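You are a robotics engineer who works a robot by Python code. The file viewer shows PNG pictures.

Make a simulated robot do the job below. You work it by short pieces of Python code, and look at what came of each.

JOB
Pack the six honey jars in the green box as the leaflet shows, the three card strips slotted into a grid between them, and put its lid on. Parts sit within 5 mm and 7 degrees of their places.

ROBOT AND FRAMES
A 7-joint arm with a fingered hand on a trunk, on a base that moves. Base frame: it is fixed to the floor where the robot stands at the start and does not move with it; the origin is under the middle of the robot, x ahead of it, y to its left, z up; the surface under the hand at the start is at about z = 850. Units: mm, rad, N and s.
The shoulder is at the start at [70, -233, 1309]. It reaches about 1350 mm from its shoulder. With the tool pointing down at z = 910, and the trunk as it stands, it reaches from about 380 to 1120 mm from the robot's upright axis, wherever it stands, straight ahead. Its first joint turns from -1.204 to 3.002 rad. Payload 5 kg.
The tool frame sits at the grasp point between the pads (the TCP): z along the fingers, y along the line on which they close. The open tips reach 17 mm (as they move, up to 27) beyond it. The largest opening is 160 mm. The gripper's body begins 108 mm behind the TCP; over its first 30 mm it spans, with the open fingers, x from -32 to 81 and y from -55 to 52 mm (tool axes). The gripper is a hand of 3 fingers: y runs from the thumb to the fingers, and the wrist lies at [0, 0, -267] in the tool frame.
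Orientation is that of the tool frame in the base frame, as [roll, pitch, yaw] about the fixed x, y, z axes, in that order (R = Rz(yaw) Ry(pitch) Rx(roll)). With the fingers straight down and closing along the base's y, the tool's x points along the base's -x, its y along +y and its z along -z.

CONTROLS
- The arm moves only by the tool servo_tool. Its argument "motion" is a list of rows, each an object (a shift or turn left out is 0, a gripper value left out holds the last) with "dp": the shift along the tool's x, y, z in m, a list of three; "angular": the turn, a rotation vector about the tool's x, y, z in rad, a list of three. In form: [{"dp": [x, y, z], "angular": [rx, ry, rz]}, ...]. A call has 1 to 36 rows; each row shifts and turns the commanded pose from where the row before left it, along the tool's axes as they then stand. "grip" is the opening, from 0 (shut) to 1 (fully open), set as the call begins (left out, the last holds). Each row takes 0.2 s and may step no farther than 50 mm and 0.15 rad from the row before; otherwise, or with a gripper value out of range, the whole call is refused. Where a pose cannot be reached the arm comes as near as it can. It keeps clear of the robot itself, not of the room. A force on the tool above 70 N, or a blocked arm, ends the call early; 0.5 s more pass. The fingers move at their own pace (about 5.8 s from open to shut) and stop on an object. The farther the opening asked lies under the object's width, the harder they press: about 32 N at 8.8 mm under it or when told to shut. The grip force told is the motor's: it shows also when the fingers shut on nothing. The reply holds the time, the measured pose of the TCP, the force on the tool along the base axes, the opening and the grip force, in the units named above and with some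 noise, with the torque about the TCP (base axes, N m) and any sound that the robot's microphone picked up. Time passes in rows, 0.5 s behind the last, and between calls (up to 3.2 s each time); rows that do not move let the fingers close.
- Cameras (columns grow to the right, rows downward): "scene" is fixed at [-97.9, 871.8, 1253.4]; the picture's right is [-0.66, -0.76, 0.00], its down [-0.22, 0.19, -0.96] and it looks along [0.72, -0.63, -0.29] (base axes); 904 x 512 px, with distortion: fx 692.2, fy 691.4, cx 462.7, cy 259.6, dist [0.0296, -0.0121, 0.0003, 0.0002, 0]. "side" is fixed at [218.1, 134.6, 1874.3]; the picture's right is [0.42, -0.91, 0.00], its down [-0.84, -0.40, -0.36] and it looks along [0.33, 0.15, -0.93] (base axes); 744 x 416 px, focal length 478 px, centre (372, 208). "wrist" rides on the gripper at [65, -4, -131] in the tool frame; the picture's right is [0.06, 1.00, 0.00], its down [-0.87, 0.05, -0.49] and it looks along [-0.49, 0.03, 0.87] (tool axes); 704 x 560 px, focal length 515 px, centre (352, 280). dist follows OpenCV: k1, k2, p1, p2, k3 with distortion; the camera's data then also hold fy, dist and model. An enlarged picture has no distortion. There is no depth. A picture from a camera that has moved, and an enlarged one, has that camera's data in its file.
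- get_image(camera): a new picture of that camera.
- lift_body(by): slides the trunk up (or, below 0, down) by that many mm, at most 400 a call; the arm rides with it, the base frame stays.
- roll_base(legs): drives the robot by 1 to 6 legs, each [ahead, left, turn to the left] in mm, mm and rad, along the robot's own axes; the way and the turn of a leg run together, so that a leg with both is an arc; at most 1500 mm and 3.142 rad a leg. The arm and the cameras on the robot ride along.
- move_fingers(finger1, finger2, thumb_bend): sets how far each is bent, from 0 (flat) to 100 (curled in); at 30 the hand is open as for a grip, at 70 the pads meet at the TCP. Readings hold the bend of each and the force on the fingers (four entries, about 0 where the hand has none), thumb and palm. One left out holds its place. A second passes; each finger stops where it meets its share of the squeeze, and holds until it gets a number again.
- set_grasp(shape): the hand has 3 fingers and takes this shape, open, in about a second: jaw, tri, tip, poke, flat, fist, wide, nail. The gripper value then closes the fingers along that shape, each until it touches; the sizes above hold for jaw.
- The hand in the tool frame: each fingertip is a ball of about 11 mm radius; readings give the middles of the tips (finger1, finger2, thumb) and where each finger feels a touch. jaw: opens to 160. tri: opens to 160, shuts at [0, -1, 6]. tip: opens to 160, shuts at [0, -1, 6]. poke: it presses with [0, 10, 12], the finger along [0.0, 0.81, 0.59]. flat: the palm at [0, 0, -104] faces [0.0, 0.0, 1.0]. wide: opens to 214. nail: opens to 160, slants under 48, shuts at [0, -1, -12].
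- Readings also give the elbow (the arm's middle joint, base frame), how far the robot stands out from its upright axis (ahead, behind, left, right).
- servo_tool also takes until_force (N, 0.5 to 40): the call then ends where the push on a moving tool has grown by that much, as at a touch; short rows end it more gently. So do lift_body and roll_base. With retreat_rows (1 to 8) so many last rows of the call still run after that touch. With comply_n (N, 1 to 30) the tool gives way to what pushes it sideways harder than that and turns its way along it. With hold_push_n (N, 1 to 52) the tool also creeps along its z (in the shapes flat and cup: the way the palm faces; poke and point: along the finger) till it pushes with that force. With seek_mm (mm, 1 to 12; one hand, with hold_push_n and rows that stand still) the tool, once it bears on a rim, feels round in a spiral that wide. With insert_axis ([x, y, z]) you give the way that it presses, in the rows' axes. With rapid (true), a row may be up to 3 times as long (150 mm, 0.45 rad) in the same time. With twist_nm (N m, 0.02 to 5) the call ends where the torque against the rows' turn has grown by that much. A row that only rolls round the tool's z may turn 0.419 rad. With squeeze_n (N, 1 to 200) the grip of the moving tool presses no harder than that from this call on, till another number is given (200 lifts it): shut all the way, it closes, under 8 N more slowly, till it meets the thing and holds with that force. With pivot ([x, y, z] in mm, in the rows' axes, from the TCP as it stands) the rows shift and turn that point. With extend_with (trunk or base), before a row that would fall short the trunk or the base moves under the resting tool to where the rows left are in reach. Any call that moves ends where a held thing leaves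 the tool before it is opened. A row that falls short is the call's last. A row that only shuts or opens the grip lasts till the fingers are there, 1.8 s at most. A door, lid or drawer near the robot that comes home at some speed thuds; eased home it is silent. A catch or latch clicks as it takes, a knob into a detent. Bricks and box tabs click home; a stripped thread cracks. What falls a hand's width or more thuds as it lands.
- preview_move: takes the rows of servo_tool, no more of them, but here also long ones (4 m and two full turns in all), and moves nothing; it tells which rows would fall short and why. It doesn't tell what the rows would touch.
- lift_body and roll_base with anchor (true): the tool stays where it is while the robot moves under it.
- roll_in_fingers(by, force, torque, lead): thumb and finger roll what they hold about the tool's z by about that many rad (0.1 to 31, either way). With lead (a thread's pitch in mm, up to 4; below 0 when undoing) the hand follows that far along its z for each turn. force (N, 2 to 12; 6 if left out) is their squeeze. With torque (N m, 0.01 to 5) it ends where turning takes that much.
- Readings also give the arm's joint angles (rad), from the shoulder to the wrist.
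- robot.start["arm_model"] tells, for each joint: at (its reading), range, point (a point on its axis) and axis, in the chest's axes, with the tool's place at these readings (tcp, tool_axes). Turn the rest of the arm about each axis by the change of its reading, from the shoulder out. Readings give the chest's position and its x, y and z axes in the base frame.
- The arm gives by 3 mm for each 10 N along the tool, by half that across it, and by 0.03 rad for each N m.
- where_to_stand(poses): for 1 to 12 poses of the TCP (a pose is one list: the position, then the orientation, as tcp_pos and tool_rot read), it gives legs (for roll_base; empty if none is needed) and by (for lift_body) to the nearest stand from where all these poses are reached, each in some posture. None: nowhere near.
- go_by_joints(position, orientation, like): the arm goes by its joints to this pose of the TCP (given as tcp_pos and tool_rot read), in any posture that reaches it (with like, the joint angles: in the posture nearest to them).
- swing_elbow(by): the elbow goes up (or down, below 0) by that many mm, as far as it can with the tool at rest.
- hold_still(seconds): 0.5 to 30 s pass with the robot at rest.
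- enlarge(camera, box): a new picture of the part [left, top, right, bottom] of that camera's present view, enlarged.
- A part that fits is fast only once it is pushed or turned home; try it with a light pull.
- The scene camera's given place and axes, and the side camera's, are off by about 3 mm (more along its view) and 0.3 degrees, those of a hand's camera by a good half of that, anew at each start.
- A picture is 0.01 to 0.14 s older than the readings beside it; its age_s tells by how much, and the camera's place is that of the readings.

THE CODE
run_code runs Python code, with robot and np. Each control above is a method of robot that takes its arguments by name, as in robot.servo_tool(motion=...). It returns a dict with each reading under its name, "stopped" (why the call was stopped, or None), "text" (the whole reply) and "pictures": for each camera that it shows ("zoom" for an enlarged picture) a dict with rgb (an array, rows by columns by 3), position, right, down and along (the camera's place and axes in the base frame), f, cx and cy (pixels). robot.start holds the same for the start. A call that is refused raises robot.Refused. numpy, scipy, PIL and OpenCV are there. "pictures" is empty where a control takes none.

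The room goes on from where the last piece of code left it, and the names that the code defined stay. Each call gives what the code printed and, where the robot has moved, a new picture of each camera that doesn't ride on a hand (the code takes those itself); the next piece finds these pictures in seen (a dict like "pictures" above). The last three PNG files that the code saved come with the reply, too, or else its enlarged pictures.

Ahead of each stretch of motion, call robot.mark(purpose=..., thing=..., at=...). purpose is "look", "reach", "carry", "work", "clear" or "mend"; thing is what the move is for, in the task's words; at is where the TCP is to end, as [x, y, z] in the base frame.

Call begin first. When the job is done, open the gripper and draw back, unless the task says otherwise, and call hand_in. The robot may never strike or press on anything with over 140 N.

Request:
begin()

```text
The code runs in /workdir/runs/start0.
t: 0.0
tcp_pos: [691.8, -55.1, 1148.6]
tool_rot: [3.139, 0.001, 3.141]
ft_force: [0.1, 0.2, -0.9]
moment: [0.01, -0.01, 0.0]
width: 159.9
finger_force: 0.0
shape: jaw
bend: [30.0, 30.0, 30.0]
finger forces: [0.2, 0.0, 0.0, 0.1, 0.1, 0.1]
fingertips: [[15.0, 89.1, 7.0], [-14.6, 90.0, 7.3], [-0.4, -92.2, 4.6]]
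joint angles: [2.042, 0.469, -1.766, 1.911, -1.454, 0.398, 1.426]
elbow: [533.0, -456.3, 1538.6]
trunk travel left (down, up): [-699.0, 241.0]
robot x, y, heading: [2.6, 0.5, 0.001]
stands out: [747.0, 280.0, 280.0, 541.0]
chest position: [6.6, -3.4, 1308.6]
chest axes: [[1.0, 0.0, -0.0046], [0.0, 1.0, 0.0029], [0.0046, -0.0029, 1.0]]
at 0 s; pictures: scene, side
```

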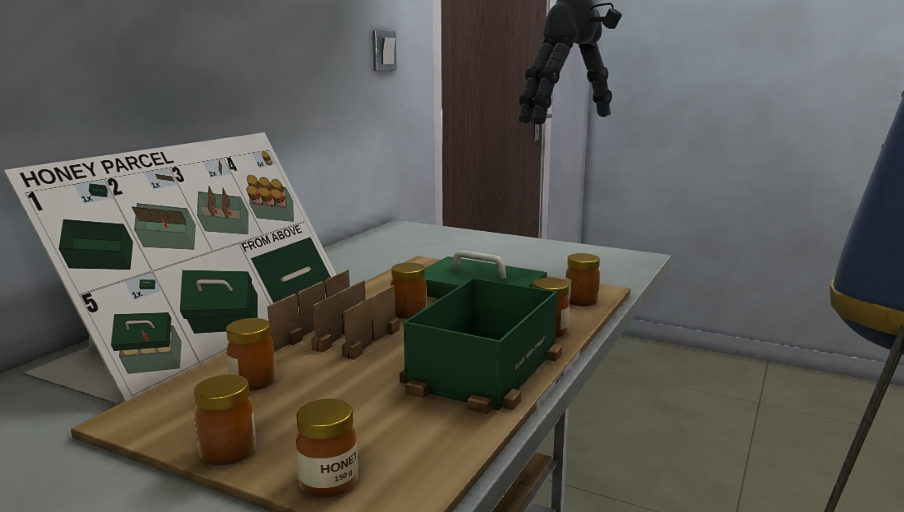

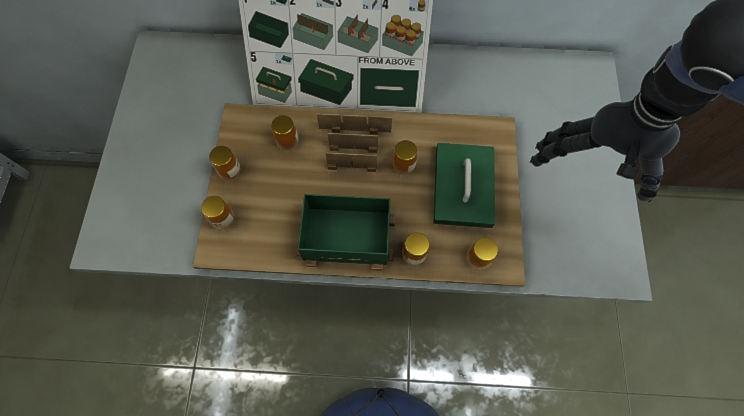

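```python
from PIL import Image
import json
print({k:(v if k not in('pictures',) else list(v.keys())) for k,v in robot.start.items()})
def save(p,name): Image.fromarray(np.asarray(p['rgb']).astype(np.uint8)).save(name)
z=robot.enlarge(camera='scene',box=[0,120,340,410]); save(z['pictures']['zoom'],'a.png')
print({k:v for k,v in z['pictures']['zoom'].items() if k!='rgb'}, z['pictures']['zoom']['rgb'].shape)
z=robot.enlarge(camera='side',box=[235,0,435,115]); save(z['pictures']['zoom'],'b.png')
w=robot.get_image(camera='wrist'); save(w['pictures']['wrist'],'c.png')
```

```text
{'stopped': None, 'text': 't: 0.0\ntcp_pos: [691.8, -55.1, 1148.6]\ntool_rot: [3.139, 0.001, 3.141]\nft_force: [0.1, 0.2, -0.9]\nmoment: [0.01, -0.01, 0.0]\nwidth: 159.9\nfinger_force: 0.0\nshape: jaw\nbend: [30.0, 30.0, 30.0]\nfinger forces: [0.2, 0.0, 0.0, 0.1, 0.1, 0.1]\nfingertips: [[15.0, 89.1, 7.0], [-14.6, 90.0, 7.3], [-0.4, -92.2, 4.6]]\njoint angles: [2.042, 0.469, -1.766, 1.911, -1.454, 0.398, 1.426]\nelbow: [533.0, -456.3, 1538.6]\ntrunk travel left (down, up): [-699.0, 241.0]\nrobot x, y, heading: [2.6, 0.5, 0.001]\nstands out: [747.0, 280.0, 280.0, 541.0]\nchest position: [6.6, -3.4, 1308.6]\nchest axes: [[1.0, 0.0, -0.0046], [0.0, 1.0, 0.0029], [0.0046, -0.0029, 1.0]]', 't': 0.0, 'tcp_pos': [691.8, -55.1, 1148.6], 'tool_rot': [3.139, 0.001, 3.141], 'ft_force': [0.1, 0.2, -0.9], 'moment': [0.01, -0.01, 0.0], 'width': 159.9, 'finger_force': 0.0, 'shape': 'jaw', 'bend': [30.0, 30.0, 30.0], 'finger forces': [0.2, 0.0, 0.0, 0.1, 0.1, 0.1], 'fingertips': [[15.0, 89.1, 7.0], [-14.6, 90.0, 7.3], [-0.4, -92.2, 4.6]], 'joint angles': [2.042, 0.469, -1.766, 1.911, -1.454, 0.398, 1.426], 'elbow': [533.0, -456.3, 1538.6], 'trunk travel left (down, up)': [-699.0, 241.0], 'robot x, y, heading': [2.6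, 0.5, 0.001], 'stands out': [747.0, 280.0, 280.0, 541.0], 'chest position': [6.6, -3.4, 1308.6], 'chest axes': [[1.0, 0.0, -0.0046], [0.0, 1.0, 0.0029], [0.0046, -0.0029, 1.0]], 'pictures': ['scene', 'wrist', 'side'], 'arm_model': {'at': [2.04256, 0.46914, -1.7668, 1.91201, -1.45334, 0.39794, 1.42524], 'range': [[-1.15192, 2.96706], [-0.40143, 2.56563], [-2.56563, 2.56563], [0.03491, 2.51327], [-1.46608, 1.46608], [-2.00713, 2.00713], [-3.00197, 3.00197]], 'point': [[64.0, -141.4, 1.3], [64.0, -229.4, 1.5], [197.5, -305.3, 70.7], [527.3, -449.6, 233.0], [642.3, -40.8, 200.8], [679.2, -46.5, 114.3], [679.7, -46.8, 59.3]], 'axis': [[0.0, -1.0, 0.0029], [0.4586, -0.0026, -0.8886], [0.7927, -0.4509, 0.4104], [-0.3716, 0.1764, 0.9115], [0.9087, -0.1322, 0.396], [0.1454, 0.9894, -0.0035], [0.0086, -0.0048, -1.0]], 'slides': [False, False, False, False, False, False, False], 'tcp': [681.5, -47.8, -152.4], 'tool_axes': [[-1.0, 0.0003, -0.0086], [0.0004, 1.0, -0.0048], [0.0086, -0.0048, -1.0]]}}
{'position': array([ -97.9,  871.8, 1253.4]), 'right': array([-0.6553, -0.7554,  0.    ]), 'down': array([-0.22  ,  0.1909, -0.9566]), 'along': array([ 0.7226, -0.6269, -0.2913]), 'f': 1225.2, 'cx': 817.3, 'cy': 246.9, 'age_s': 0.072} (513, 904, 3)
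at 0 s; pictures: a.png, b.png, c.png
```

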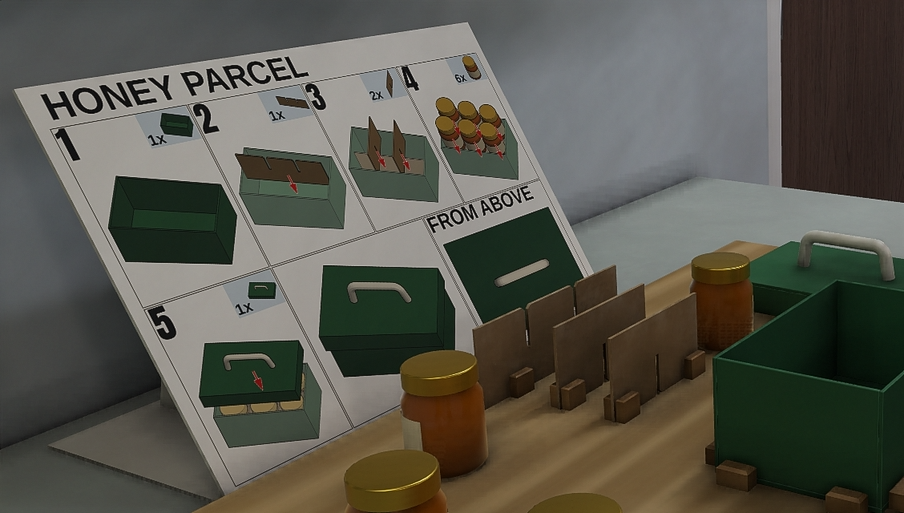

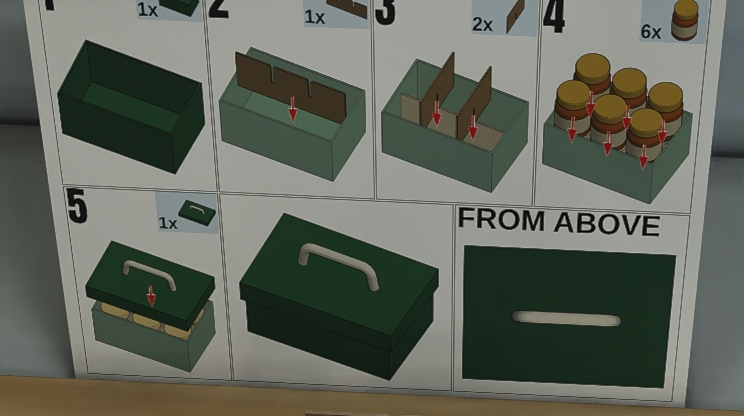

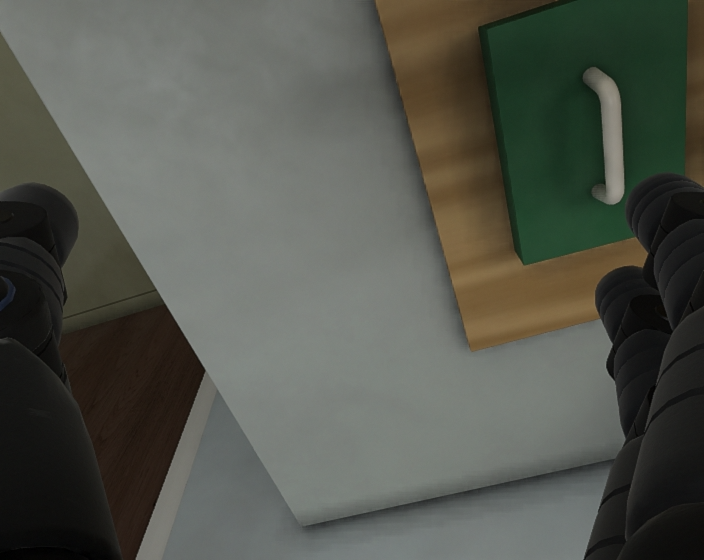

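```python
Z={}
def zoom(cam,box,name):
    z=robot.enlarge(camera=cam,box=box)['pictures']['zoom']; Z[name]=z; save(z,name+'.png'); 
    print(name,{k:(v) for k,v in z.items() if k!='rgb'}, z['rgb'].shape); return z
zoom('side',[295,105,419,175],'s_strips')
zoom('side',[270,185,425,272],'s_box')
zoom('scene',[255,262,425,362],'c_strips')
```

```text
s_strips {'position': array([ 218.1,  134.6, 1874.3]), 'right': array([ 0.425 , -0.9052,  0.    ]), 'down': array([-0.8429, -0.3957, -0.3645]), 'along': array([ 0.33  ,  0.1549, -0.9312]), 'f': 2837.9, 'cx': 461.1, 'cy': 612.1, 'age_s': 0.081} (416, 744, 3)
s_box {'position': array([ 218.1,  134.6, 1874.3]), 'right': array([ 0.425 , -0.9052,  0.    ]), 'down': array([-0.8429, -0.3957, -0.3645]), 'along': array([ 0.33  ,  0.1549, -0.9312]), 'f': 2283.3, 'cx': 489.1, 'cy': 110.0, 'age_s': 0.081} (416, 744, 3)
c_strips {'position': array([ -97.9,  871.8, 1253.4]), 'right': array([-0.6553, -0.7554,  0.    ]), 'down': array([-0.22  ,  0.1909, -0.9566]), 'along': array([ 0.7226, -0.6269, -0.2913]), 'f': 3548.3, 'cx': 1079.6, 'cy': -12.3, 'age_s': 0.072} (513, 904, 3)
at 0 s; pictures: s_strips.png, s_box.png, c_strips.png
```

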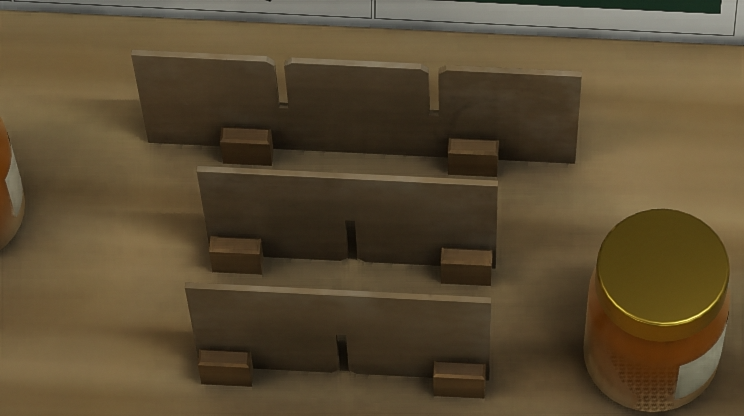

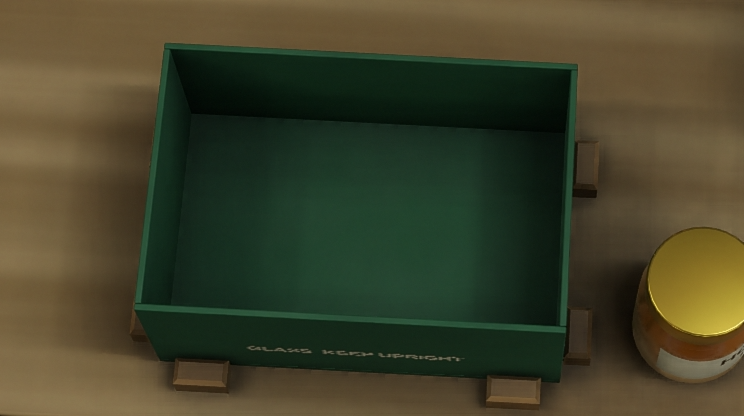

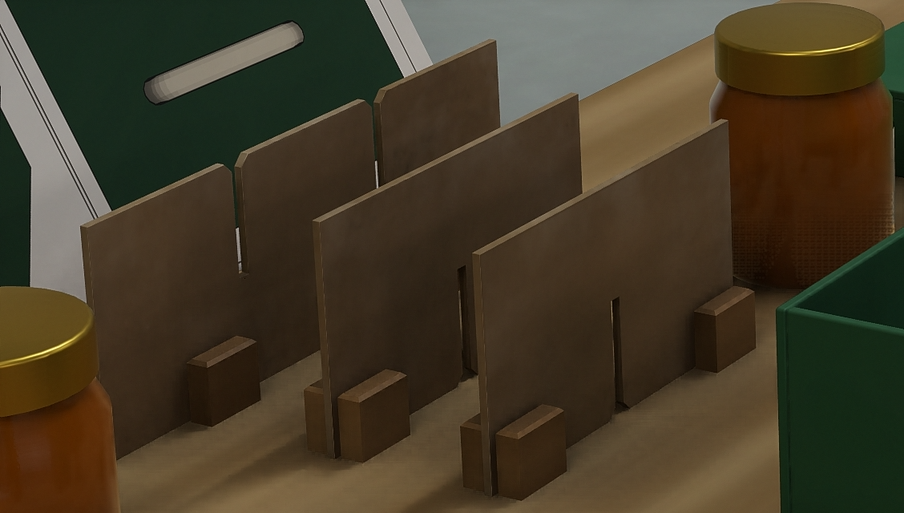

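```python
def ray(p,uv):
    d=np.array(p['along'])+np.array(p['right'])*(uv[0]-p['cx'])/p['f']+np.array(p['down'])*(uv[1]-p['cy'])/p.get('fy',p['f'])
    return np.array(p['position'],float), d/np.linalg.norm(d)
def onz(p,uv,z):
    o,d=ray(p,uv); return o+d*(z-o[2])/d[2]
def tri(*obs):
    A=np.zeros((3,3));b=np.zeros(3);rs=[]
    for p,uv in obs:
        o,d=ray(p,uv);M=np.eye(3)-np.outer(d,d);A+=M;b+=M@o;rs.append((o,M))
    x=np.linalg.solve(A,b); return x,[round(float(np.linalg.norm(M@(x-o))),1) for o,M in rs]
def proj(p,X):
    v=np.array(X,float)-p['position']; z=v@p['along']
    return np.array([p['cx']+p['f']*(v@p['right'])/z,p['cy']+p.get('fy',p['f'])*(v@p['down'])/z])
np.set_printoptions(precision=1,suppress=True)
zoom('scene',[385,265,585,420],'c_box')
zoom('scene',[410,240,620,330],'c_lid')
zoom('side',[380,135,560,236],'s_lid')
S=Z['s_strips'];C=Z['c_strips']
for n,a,b in [('L_l',(132.5,53),(83,225)),('L_r',(581.5,73.5),(493,40)),('A_l',(197.5,169),(316,220)),('A_r',(497.5,183),(575,94)),('B_l',(185.5,286),(476,252)),('B_r',(490.5,300),(724,120))]:
    print(n,tri((S,a),(C,b)))
```

```text
c_box {'position': array([ -97.9,  871.8, 1253.4]), 'right': array([-0.7, -0.8,  0. ]), 'down': array([-0.2,  0.2, -1. ]), 'along': array([ 0.7, -0.6, -0.3]), 'f': 2291.7, 'cx': 378.3, 'cy': -18.0, 'age_s': 0.072} (513, 904, 3)
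c_lid {'position': array([ -97.9,  871.8, 1253.4]), 'right': array([-0.7, -0.8,  0. ]), 'down': array([-0.2,  0.2, -1. ]), 'along': array([ 0.7, -0.6, -0.3]), 'f': 2982.9, 'cx': 227.1, 'cy': 147.0, 'age_s': 0.072} (513, 904, 3)
s_lid {'position': array([ 218.1,  134.6, 1874.3]), 'right': array([ 0.4, -0.9,  0. ]), 'down': array([-0.8, -0.4, -0.4]), 'along': array([ 0.3,  0.2, -0.9]), 'f': 1966.8, 'cx': -31.6, 'cy': 300.7, 'age_s': 0.081} (416, 744, 3)
L_l (array([709.8, 506.6, 930.7]), [1.4, 1.4])
L_r (array([774.6, 344.8, 930.9]), [0.7, 0.7])
A_l (array([674.4, 460. , 930.8]), [1.0, 1.0])
A_r (array([717.1, 353.8, 930.8]), [0.6, 0.6])
B_l (array([627.8, 441.1, 930.9]), [0.9, 0.9])
B_r (array([670.7, 335.1, 930.9]), [0.5, 0.5])
at 0 s; pictures: c_box.png, c_lid.png, s_lid.png
```

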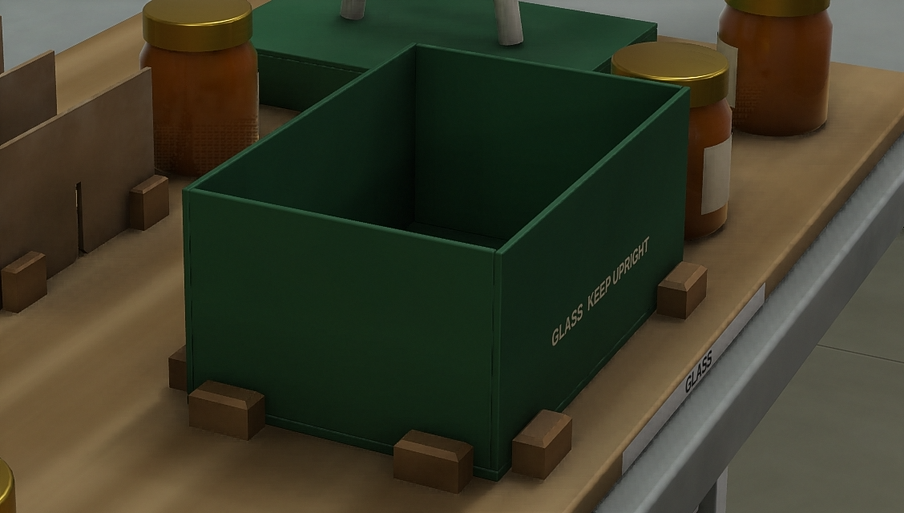

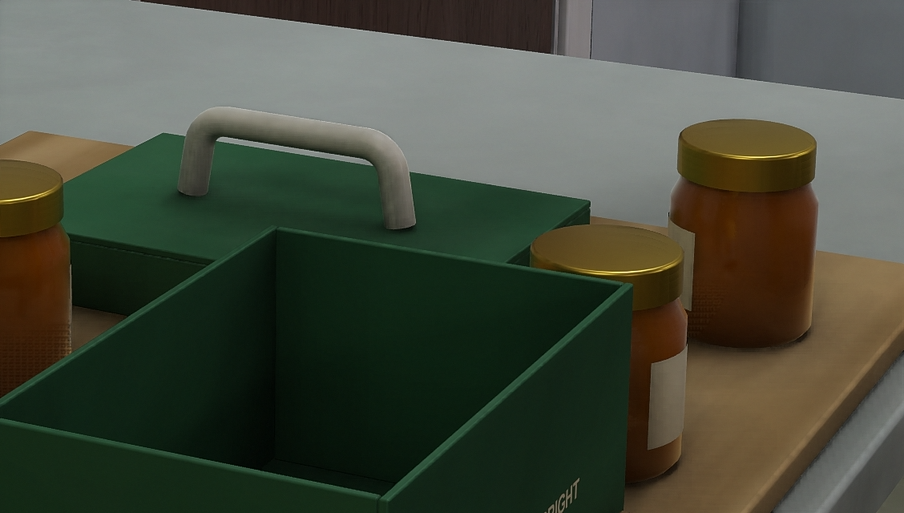

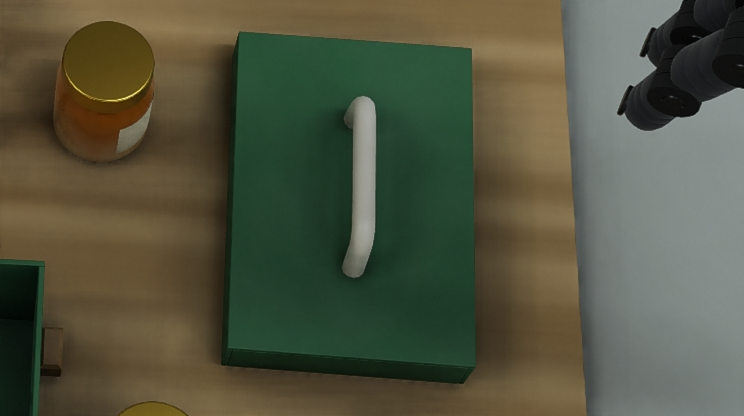

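```python
S=Z['s_box'];C=Z['c_box']
P={}
for n,a,b in [('far_l',(164,43.5),(183,189)),('far_r',(577.5,64.5),(416,43)),('near_r',(566.5,331),(690,87)),('near_l',(134.5,307),(498,253)),('near_l_bot',(160,361),(498,480))]:
    r=tri((S,a),(C,b));P[n]=r[0];print(n,r)
print(np.linalg.norm(P['far_l']-P['far_r']),np.linalg.norm(P['near_l']-P['near_r']),np.linalg.norm(P['far_l']-P['near_l']),np.linalg.norm(P['far_r']-P['near_r']))
d=P['far_l']-P['far_r']+P['near_l']-P['near_r'];print(np.degrees(np.arctan2(-d[0],d[1])))
d=P['far_l']+P['far_r']-P['near_l']-P['near_r'];print(np.degrees(np.arctan2(d[1],d[0])))
print('centre',sum(P[k] for k in ['far_l','far_r','near_r','near_l'])/4)
S=Z['s_strips'];C=Z['c_strips']
print('B bottom slot',tri((S,(349,372)),(C,(629,407))), 'slot top',tri((S,(337,335)),(C,(611,299))))
print('L slot bot',tri((S,(283,107)),(C,(246,276))))
print('holder',tri((S,(201,384)),(C,(519,501))),tri((S,(199,364)),(C,(518,439))))
S=Z['s_lid'];C=Z['c_lid']
print('lid',tri((S,(471.5,48.5)),(C,(163,133))),tri((S,(475.5,367)),(C,(590,201))))
print('handle feet',tri((S,(355,117)),(C,(193,190))),tri((S,(353,267)),(C,(400,224))))
print('handle top',tri((S,(364,120)),(C,(230,122))),tri((S,(364,222)),(C,(365,142))))
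zoom('side',[185,105,325,240],'s_jl')
zoom('side',[385,130,515,275],'s_jr')
zoom('scene',[170,305,380,505],'c_jl')
```

```text
far_l (array([514. , 431.7, 948.6]), [0.2, 0.2])
far_r (array([581.4, 262.2, 949. ]), [0.6, 0.6])
near_r (array([469.3, 216.6, 948.8]), [0.5, 0.5])
near_l (array([402.1, 386. , 948.2]), [0.1, 0.1])
near_l_bot (array([400.8, 385.7, 865. ]), [0.3, 0.3])
182.4926930373169 182.26768804907928 120.90334599912293 121.00604785819462
21.682497295680466
22.187668006929762
centre [491.7 324.1 948.6]
B bottom slot (array([648.4, 385.4, 866.5]), [0.1, 0.1]) slot top (array([647.7, 389.2, 898.6]), [0.8, 0.8])
L slot bot (array([729.7, 453.1, 897.4]), [0.5, 0.5])
holder (array([620.4, 437.1, 864.3]), [0.7, 0.7]) (array([620.8, 436.5, 881.3]), [0.4, 0.4])
lid (array([824.6, 106.3, 894.3]), [0.7, 0.7]) (array([645.4,  39.3, 894.2]), [0.2, 0.2])
handle feet (array([755.1, 149.7, 895.5]), [0.1, 0.1]) (array([670.4, 118.4, 895.8]), [0.0, 0.0])
handle top (array([738.9, 144.3, 925.9]), [0.0, 0.0]) (array([683.7, 123.4, 925.9]), [0.9, 0.9])
s_jl {'position': array([ 218.1,  134.6, 1874.3]), 'right': array([ 0.4, -0.9,  0. ]), 'down': array([-0.8, -0.4, -0.4]), 'along': array([ 0.3,  0.2, -0.9]), 'f': 1471.5, 'cx': 732.5, 'cy': 317.4, 'age_s': 0.081} (416, 744, 3)
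s_jr {'position': array([ 218.1,  134.6, 1874.3]), 'right': array([ 0.4, -0.9,  0. ]), 'down': array([-0.8, -0.4, -0.4]), 'along': array([ 0.3,  0.2, -0.9]), 'f': 1370.0, 'cx': 148.2, 'cy': 223.8, 'age_s': 0.081} (416, 744, 3)
c_jl {'position': array([ -97.9,  871.8, 1253.4]), 'right': array([-0.7, -0.8,  0. ]), 'down': array([-0.2,  0.2, -1. ]), 'along': array([ 0.7, -0.6, -0.3]), 'f': 1780.0, 'cx': 932.4, 'cy': -116.3, 'age_s': 0.072} (513, 904, 3)
at 0 s; pictures: s_jl.png, s_jr.png, c_jl.png
```

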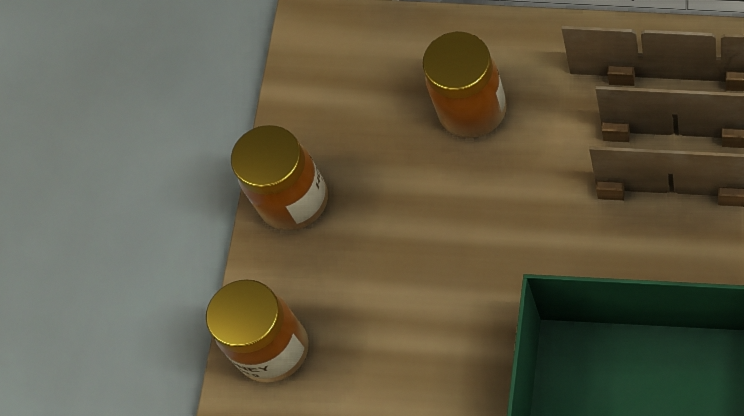

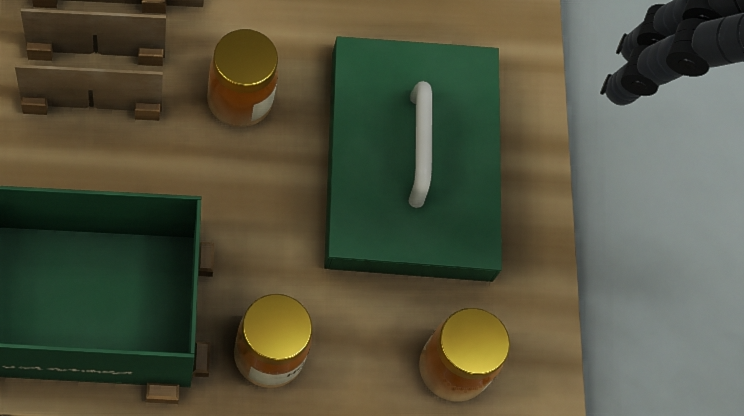

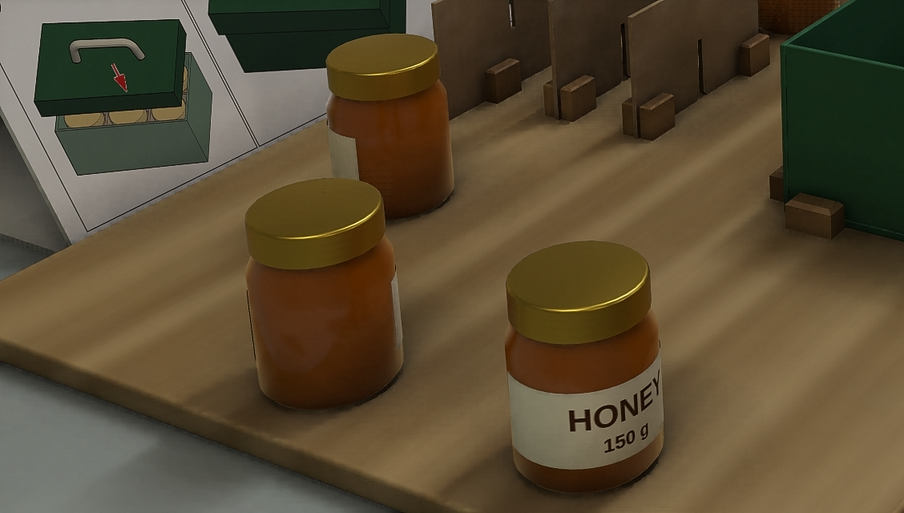

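```python
J={}
for n,s,a,c,b in [('j1','s_jl',(457.5,60),'c_jl',(383,54)),('j2','s_jl',(266,155),'c_jl',(313.5,209)),('j3','s_jl',(242.5,312.5),'c_jl',(578,276)),
   ('j4','s_jr',(246,57),'c_strips',(799,30)),('j5','s_jr',(277.5,326),'c_lid',(607.5,249)),('j6','s_jr',(475.5,341),'c_lid',(748,139))]:
    r=tri((Z[s],a),(Z[c],b));J[n]=r[0];print(n,r)
def size(p,X,px): 
    v=np.array(X)-p['position']; 
    # tangential width
    z=v@p['along']; xr=v@p['right']
    return px*z/p['f']*z/np.hypot(z,xr)
print('cap',size(Z['c_jl'],J['j3'],650-506),'body',size(Z['c_jl'],J['j3']-[0,0,40],662-508))
print('cap',size(Z['c_strips'],J['j4'],885-714),'body',size(Z['c_strips'],J['j4']-[0,0,30],894-709))
print('cap',size(Z['c_lid'],J['j6'],817-679),'body',size(Z['c_lid'],J['j6']-[0,0,30],818-669))
zoom('scene',[285,390,370,500],'c_j3')
zoom('scene',[435,240,525,290],'c_handle')
zoom('scene',[262,275,345,345],'c_slots')
S=Z['s_lid']
Lc=[onz(S,uv,894.5) for uv in [(239,32),(471.5,48.5),(475.5,367),(227.5,349)]]
print(Lc,[np.linalg.norm(Lc[i]-Lc[(i+1)%4]) for i in range(4)],sum(Lc)/4)
d=Lc[0]+Lc[1]-Lc[2]-Lc[3];print(np.degrees(np.arctan2(d[1],d[0])))
d=Lc[0]-Lc[1]-Lc[2]+Lc[3];print(np.degrees(np.arctan2(-d[0],d[1])))
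```

```text
j1 (array([649.1, 560.7, 936.3]), [0.9, 0.9])
j2 (array([522.3, 646.9, 935.3]), [0.6, 0.6])
j3 (array([411.3, 596.7, 935.5]), [0.1, 0.1])
j4 (array([707.9, 281.4, 936.9]), [0.6, 0.6])
j5 (array([518. , 173.4, 937.7]), [0.4, 0.4])
j6 (array([567.7,  41.9, 937.8]), [0.2, 0.2])
cap 50.226376350951575 body 54.74036446965431
cap 50.188508320852485 body 54.75451452809987
cap 49.82130186831548 body 54.235254628097834
c_j3 {'position': array([ -97.9,  871.8, 1253.4]), 'right': array([-0.7, -0.8,  0. ]), 'down': array([-0.2,  0.2, -1. ]), 'along': array([ 0.7, -0.6, -0.3]), 'f': 3243.1, 'cx': 1083.3, 'cy': -610.1, 'age_s': 0.072} (513, 904, 3)
c_handle {'position': array([ -97.9,  871.8, 1253.4]), 'right': array([-0.7, -0.8,  0. ]), 'down': array([-0.2,  0.2, -1. ]), 'along': array([ 0.7, -0.6, -0.3]), 'f': 6953.8, 'cx': 277.9, 'cy': 202.1, 'age_s': 0.072} (513, 904, 3)
c_slots {'position': array([ -97.9,  871.8, 1253.4]), 'right': array([-0.7, -0.8,  0. ]), 'down': array([-0.2,  0.2, -1. ]), 'along': array([ 0.7, -0.6, -0.3]), 'f': 5071.4, 'cx': 1616.3, 'cy': -112.9, 'age_s': 0.072} (513, 904, 3)
[array([778. , 228.4, 894.5]), array([823.8, 105.9, 894.5]), array([645.1,  39.2, 894.5]), array([598.8, 161.6, 894.5])] [np.float64(130.85179789578598), np.float64(190.7754081720632), np.float64(130.85208550716948), np.float64(191.21166539238448)] [711.4 133.8 894.5]
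20.4522499024286
20.62421843693551
at 0 s; pictures: c_j3.png, c_handle.png, c_slots.png
```

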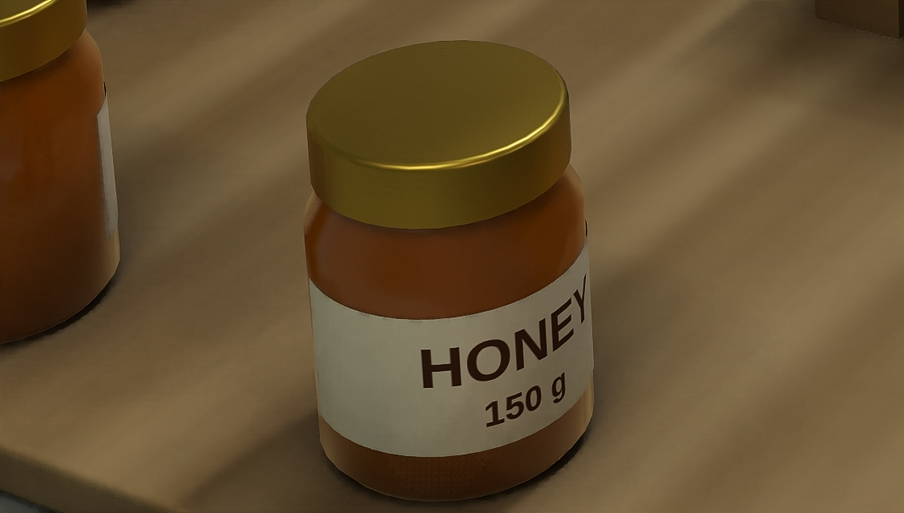

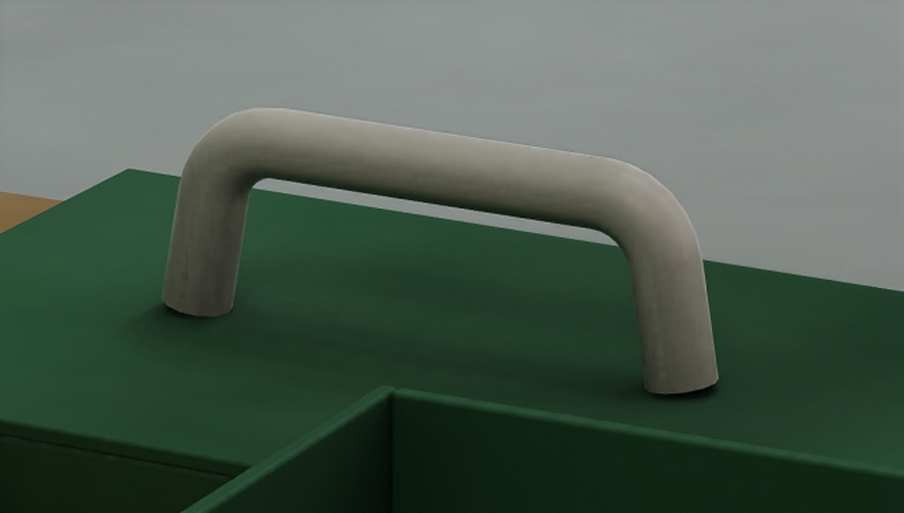

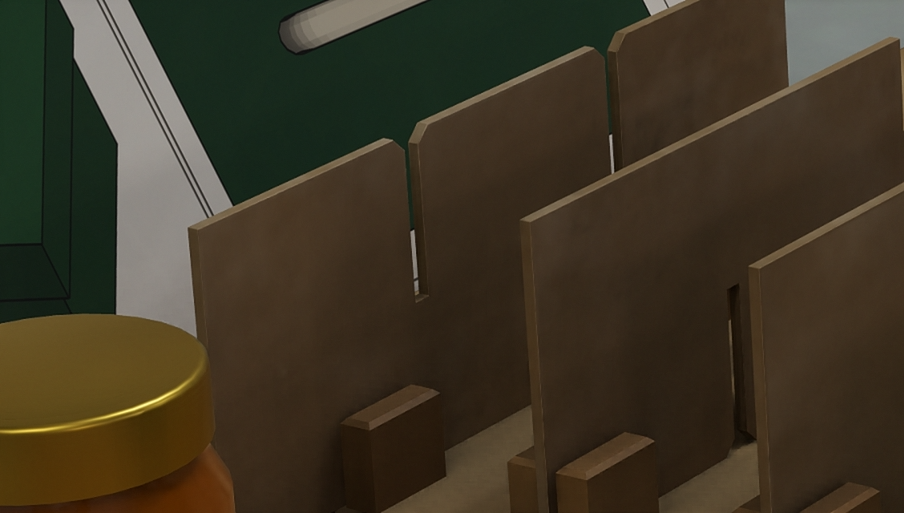

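```python
from scipy.spatial.transform import Rotation as Rot
def Rof(r): return Rot.from_euler('xyz',r['tool_rot']).as_matrix()
def Rdown(az):  # tool y at azimuth az (deg), z down
    a=np.radians(az); y=np.array([np.cos(a),np.sin(a),0]); z=np.array([0,0,-1.]); return np.c_[np.cross(y,z),y,z]
def tipsW(r): return np.array(r['tcp_pos'])+np.array(r['fingertips'])@Rof(r).T
zoom('scene',[500,0,640,135],'c_hand0')
zoom('side',[520,100,680,210],'s_hand0')
zoom('wrist',[500,150,704,350],'w_hand0')
r0=robot.start
for t in tipsW(r0): print(t,proj(Z['c_hand0'],t),proj(Z['s_hand0'],t))
def pose(p,az): return list(map(float,p))+list(map(float,Rot.from_matrix(Rdown(az)).as_euler('xyz')))
print(robot.where_to_stand(poses=[pose([742,426,925],202),pose([492,324,925],202),pose([492,324,925],112),pose([522,647,935],157),pose([411,597,935],157),pose([649,561,1050],157),pose([568,42,935],112),pose([711,134,925],112)]))
g=robot.get_image(camera='wrist'); print(g.keys()); print(g['text'])
```

```text
c_hand0 {'position': array([ -97.9,  871.8, 1253.4]), 'right': array([-0.7, -0.8,  0. ]), 'down': array([-0.2,  0.2, -1. ]), 'along': array([ 0.7, -0.6, -0.3]), 'f': 2639.1, 'cx': 44.1, 'cy': 987.3, 'age_s': 0.072} (513, 904, 3)
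s_hand0 {'position': array([ 218.1,  134.6, 1874.3]), 'right': array([ 0.4, -0.9,  0. ]), 'down': array([-0.8, -0.4, -0.4]), 'along': array([ 0.3,  0.2, -0.9]), 'f': 1805.9, 'cx': -490.3, 'cy': 408.4, 'age_s': 0.081} (416, 744, 3)
w_hand0 {'position': array([ 626.7,  -59.2, 1279.6]), 'right': array([-0.1,  1. ,  0. ]), 'down': array([0.9, 0.1, 0.5]), 'along': array([ 0.5,  0. , -0.9]), 'f': 1441.9, 'cx': -281.6, 'cy': 364.0, 'age_s': 0.031} (560, 704, 3)
[ 676.9   34.  1141.8] [339.7 459.2] [141.2 232. ]
[ 706.5   34.9 1141.5] [287.7 454.8] [159.2 179.2]
[ 692.2 -147.3 1143.8] [579.9 427.3] [549.5 358.9]
{'stopped': None, 'text': 'legs: [[0.0, 75.0, 0.0], [0.0, 0.0, 0.262]]\nby: 0.0', 'legs': [[0.0, 75.0, 0.0], [0.0, 0.0, 0.262]], 'by': 0.0, 'pictures': {}}
dict_keys(['stopped', 'text', 'taken', 'pictures'])
taken
at 0 s; pictures: scene, side, c_hand0.png, s_hand0.png, w_hand0.png
```

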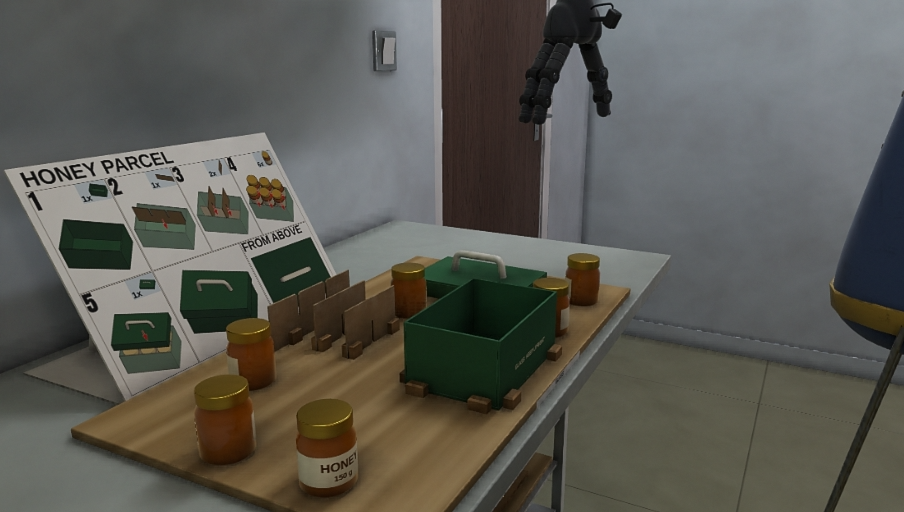

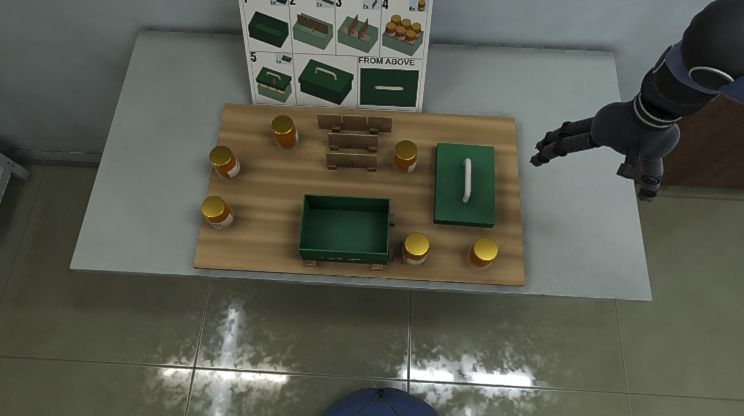

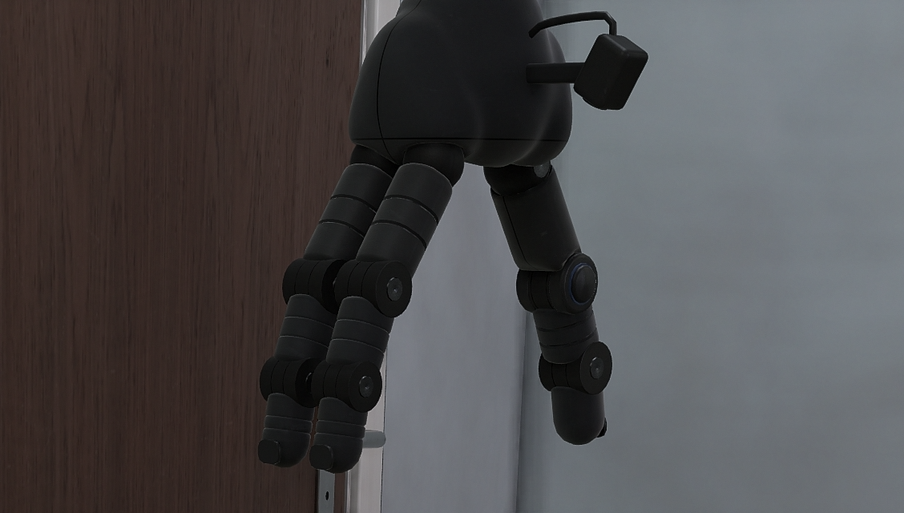

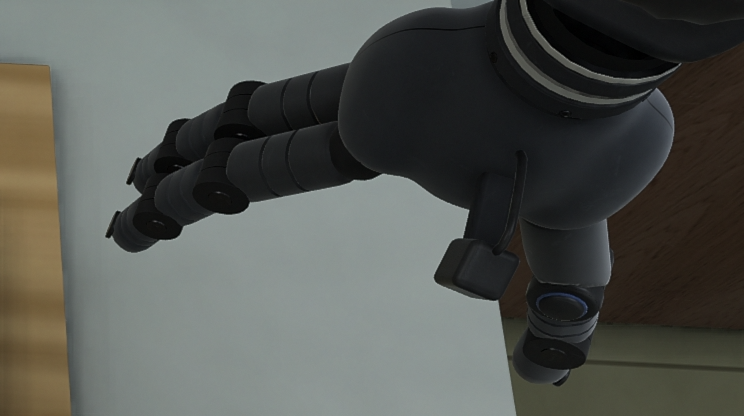

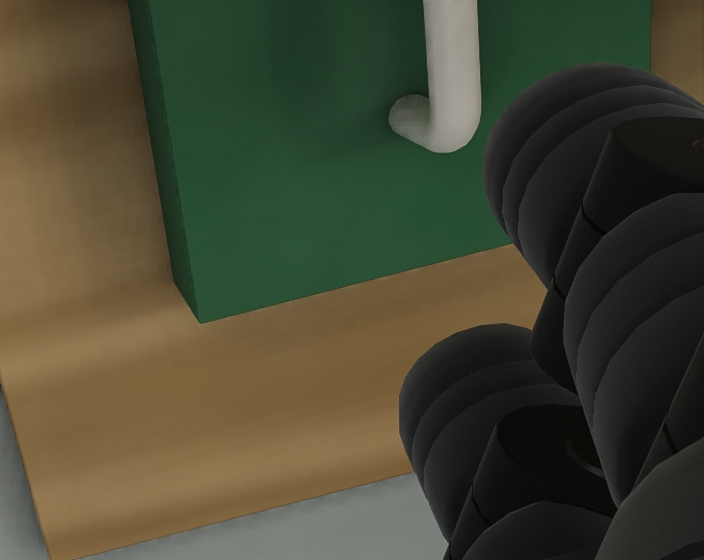

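```python
from scipy.optimize import least_squares
AM=robot.start['arm_model']
def fk(q):
    R=np.eye(3);t=np.zeros(3);pts=[]
    for i in range(7):
        a=np.array(AM['axis'][i]);a=a/np.linalg.norm(a);p=np.array(AM['point'][i])
        pts.append(R@p+t)
        Ri=Rot.from_rotvec(a*(q[i]-AM['at'][i])).as_matrix()
        t=R@(p-Ri@p)+t;R=R@Ri
    return R@np.array(AM['tcp'])+t,R@np.array(AM['tool_axes']).T,pts
lo,hi=np.array(AM['range']).T
def ik(p,R,base=(0,0,0),dz=0,q0=None):
    Rb=Rot.from_euler('z',base[2]).as_matrix();c=np.array([base[0],base[1],1308.6+dz])
    pc=Rb.T@(np.array(p)-c);Rc=Rb.T@R
    q0=np.array(AM['at']) if q0 is None else q0
    def f(q):
        a,b,_=fk(q);return np.r_[a-pc,300*Rot.from_matrix(b@Rc.T).as_rotvec(),0.3*(q-q0)[:6]]
    s=least_squares(f,np.clip(q0,lo+.02,hi-.02),bounds=(lo+.01,hi-.01))
    return s.x,np.linalg.norm(s.fun[:6]),Rb@fk(s.x)[2][3]+c
np.set_printoptions(precision=2,suppress=True)
tests=[([742,426,925],202),([492,324,925],202),([492,324,1030],202),([492,324,925],112),([492,324,925],292),([522,647,935],157),([411,597,935],157),([411,597,1040],157),([649,561,1040],157),([649,561,935],157),([568,42,935],112),([711,134,925],112)]
for base in [(0,0,0),(-40,100,0.384)]:
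  for p,az in tests:
    print(base,p,az,*ik(p,Rdown(az),base))
```

```text
(0, 0, 0) [742, 426, 925] 202 [ 1.59 -0.39 -1.69  0.89 -1.46  0.1  -0.67] 10.450319844612185 [ 568.67   19.48 1318.59]
(0, 0, 0) [492, 324, 925] 202 [ 1.77 -0.22 -1.81  1.78 -1.25  0.14  0.04] 0.00017495619827306844 [ 594.38  -71.38 1412.3 ]
(0, 0, 0) [492, 324, 1030] 202 [ 1.91 -0.19 -1.7   1.8  -1.3   0.28  0.05] 0.00015456777972612022 [ 578.56  -86.   1487.25]
(0, 0, 0) [492, 324, 925] 112 [ 1.77 -0.22 -1.81  1.78 -1.25  0.14  1.61] 0.0001746409284284594 [ 594.39  -71.42 1412.3 ]
(0, 0, 0) [492, 324, 925] 292 [ 1.66 -0.39 -2.21  0.81 -1.46  1.14  2.99] 352.64767171335814 [ 571.32   12.84 1335.47]
(0, 0, 0) [522, 647, 935] 157 [ 1.51 -0.39 -1.58  1.32 -1.24 -0.07  0.52] 131.5972626970182 [ 567.85   19.62 1281.46]
(0, 0, 0) [411, 597, 935] 157 [ 1.51 -0.39 -1.58  1.52 -1.3  -0.07  0.72] 111.37827010302829 [ 567.8    19.62 1280.57]
(0, 0, 0) [411, 597, 1040] 157 [ 1.83 -0.39 -1.6   1.56 -1.17  0.21  0.85] 108.05548854757568 [ 552.1    20.06 1437.57]
(0, 0, 0) [649, 561, 1040] 157 [ 1.76 -0.39 -1.63  1.15 -1.32  0.2   0.41] 77.17292193318475 [ 559.67   19.92 1404.23]
(0, 0, 0) [649, 561, 935] 157 [ 1.55 -0.39 -1.6   1.11 -1.34 -0.01  0.34] 78.09600660499099 [ 568.58   19.67 1301.99]
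(0, 0, 0) [568, 42, 935] 112 [ 1.78  0.31 -1.85  2.1  -1.28  0.06  1.39] 0.00018274566524245924 [ 599.69 -366.36 1414.94]
(0, 0, 0) [711, 134, 925] 112 [ 1.76  0.13 -1.88  1.66 -1.26  0.16  1.14] 0.0001379516086571485 [ 617.52 -266.3  1404.78]
(-40, 100, 0.384) [742, 426, 925] 202 [ 1.75  0.24 -1.94  1.41 -1.27  0.22 -0.4 ] 0.000225453603184527 [ 650.36   21.74 1396.09]
(-40, 100, 0.384) [492, 324, 925] 202 [ 1.77  0.37 -1.87  2.12 -1.28  0.04  0.15] 0.00019790164063983927 [ 658.23  -49.36 1407.11]
(-40, 100, 0.384) [492, 324, 1030] 202 [ 1.9   0.4  -1.78  2.14 -1.33  0.22  0.17] 0.0001272748547778105 [ 641.95  -67.95 1478.26]
(-40, 100, 0.384) [492, 324, 925] 112 [ 1.77  0.37 -1.87  2.12 -1.28  0.04  1.72] 0.00019791919248672303 [ 658.23  -49.4  1407.11]
(-40, 100, 0.384) [492, 324, 925] 292 [ 1.77  0.37 -1.87  2.12 -1.28  0.04 -1.42] 0.00019793646194065439 [ 658.23  -49.37 1407.11]
(-40, 100, 0.384) [522, 647, 935] 157 [ 1.76 -0.17 -1.89  1.33 -1.27  0.27  0.72] 0.0003852364315522615 [ 557.68  232.51 1404.19]
(-40, 100, 0.384) [411, 597, 935] 157 [ 1.78 -0.13 -1.84  1.63 -1.26  0.19  0.98] 0.00019071085089084123 [ 566.69  216.05 1414.63]
(-40, 100, 0.384) [411, 597, 1040] 157 [ 1.9  -0.11 -1.76  1.65 -1.32  0.31  0.98] 0.00019241430445548992 [ 555.37  200.18 1485.23]
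(-40, 100, 0.384) [649, 561, 1040] 157 [ 1.87  0.02 -1.87  1.33 -1.36  0.36  0.52] 0.0003811971604984758 [ 596.28  137.74 1466.14]
(-40, 100, 0.384) [649, 561, 935] 157 [ 1.75  0.01 -1.92  1.32 -1.28  0.27  0.53] 0.0003508685195196181 [ 608.41  146.35 1401.26]
(-40, 100, 0.384) [568, 42, 935] 112 [ 1.84  0.97 -1.97  2.32 -1.34  0.    1.32] 0.0003232168259050176 [ 584.23 -372.59 1392.21]
(-40, 100, 0.384) [711, 134, 925] 112 [ 1.8   0.77 -1.97  1.92 -1.29  0.08  1.13] 0.00018453355084548342 [ 630.82 -270.   1397.62]
at 0 s; pictures: none, as the robot has not moved
```

```python
Z['w0']=robot.start['pictures']['wrist']; RD={'w0':robot.start}
robot.mark(purpose='reach',thing='long card strip',at=[742,426,920])
last=robot.roll_base(legs=[[-18,105,0.384]])
print(last['text'])
def wsnap(name):
    p=robot.get_image(camera='wrist')['pictures']['wrist']; Z[name]=p; RD[name]=last; save(p,name+'.png'); return p
def zoom(cam,box,name,gain=1.0):
    z=robot.enlarge(camera=cam,box=[float(b) for b in box])['pictures']['zoom']; z['cam']=cam; Z[name]=z; RD[name]=last
    im=np.asarray(z['rgb']).astype(float)
    if gain!=1: im=255*(im/255)**(1/gain)
    Image.fromarray(im.astype(np.uint8)).save(name+'.png'); return z
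wsnap('w1')
```

```text
t: 2.2
tcp_pos: [624.1, 306.6, 1149.1]
tool_rot: [3.14, -0.001, -2.757]
ft_force: [0.1, -0.9, 0.0]
moment: [0.01, 0.01, 0.03]
width: 160.0
finger_force: 0.1
shape: jaw
bend: [30.0, 30.0, 30.0]
finger forces: [0.0, 0.1, 0.0, 0.0, 0.0, 0.0]
fingertips: [[14.8, 89.8, 5.7], [-14.7, 90.0, 5.8], [-0.4, -92.2, 4.6]]
joint angles: [2.042, 0.469, -1.766, 1.913, -1.454, 0.398, 1.424]
elbow: [627.6, -123.4, 1539.1]
trunk travel left (down, up): [-699.0, 241.0]
robot x, y, heading: [-37.0, 101.0, 0.384]
stands out: [747.0, 280.0, 280.0, 541.0]
chest position: [-29.7, 96.9, 1309.5]
chest axes: [[0.9271, 0.3749, -0.0046], [-0.3749, 0.9271, 0.0028], [0.0053, -0.0009, 1.0]]
at 2 s; pictures: scene, side, w1.png
```

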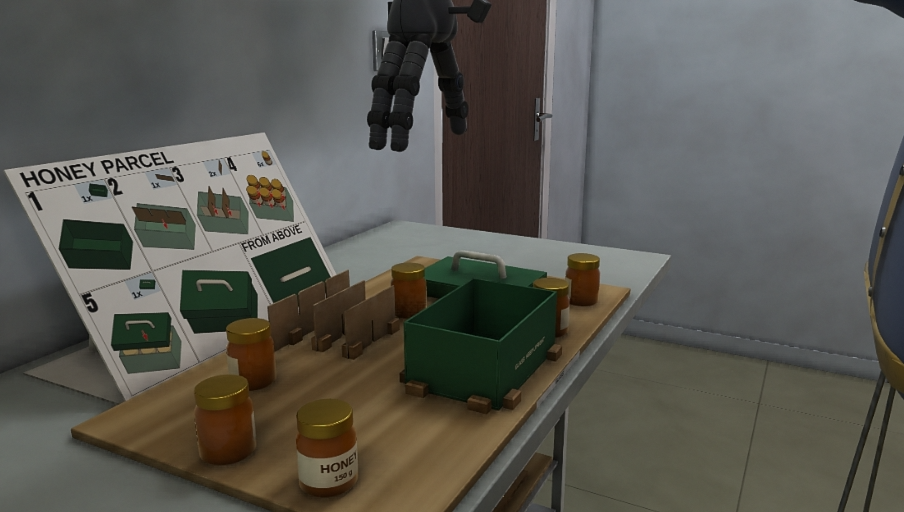

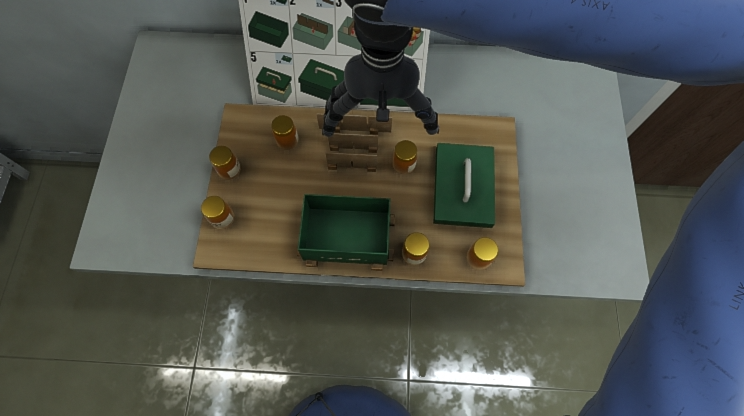

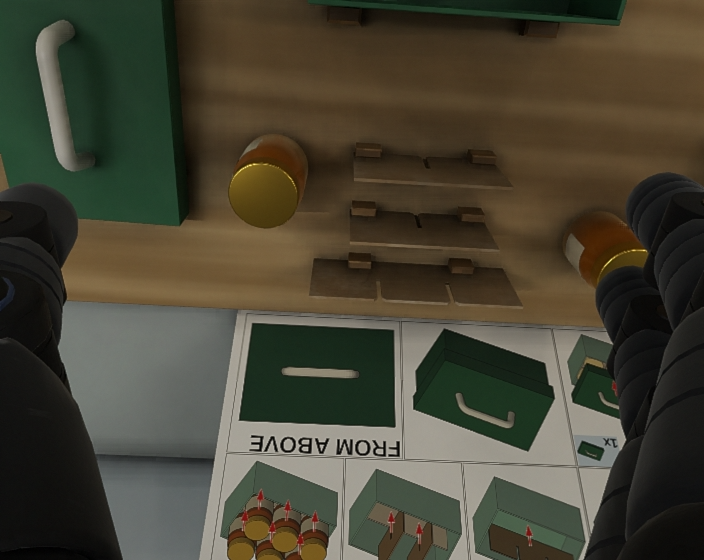

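```python
zoom('scene',[355,85,485,160],'c_hand1',1.6)
zoom('side',[315,85,445,150],'s_hand1',1.6)
zoom('wrist',[300,135,535,320],'w1z',1.4)
for t in tipsW(last): print(t,proj(Z['c_hand1'],t),proj(Z['s_hand1'],t))
F0={'L_l':[709.8,506.6,930.7],'L_r':[774.6,344.8,930.9],'A_l':[674.4,460,930.8],'A_r':[717.1,353.8,930.8],'B_l':[627.8,441.1,930.9],'B_r':[670.7,335.1,930.9]}
for k,v in F0.items(): print(k,proj(Z['w1z'],v))
```

```text
[ 576.68  384.29 1143.56] [320.01 411.54] [ 85.94 286.35]
[ 603.95  395.55 1143.43] [177.11 402.3 ] [ 93.54 203.74]
[ 659.06  221.29 1144.35] [722.   299.47] [681.17 269.96]
L_l [688.66 539.79]
L_r [ 40.93 505.04]
A_l [617.69 367.23]
A_r [165.56 341.58]
B_l [661.79 177.74]
B_r [179.63 149.48]
at 2 s; pictures: c_hand1.png, s_hand1.png, w1z.png
```

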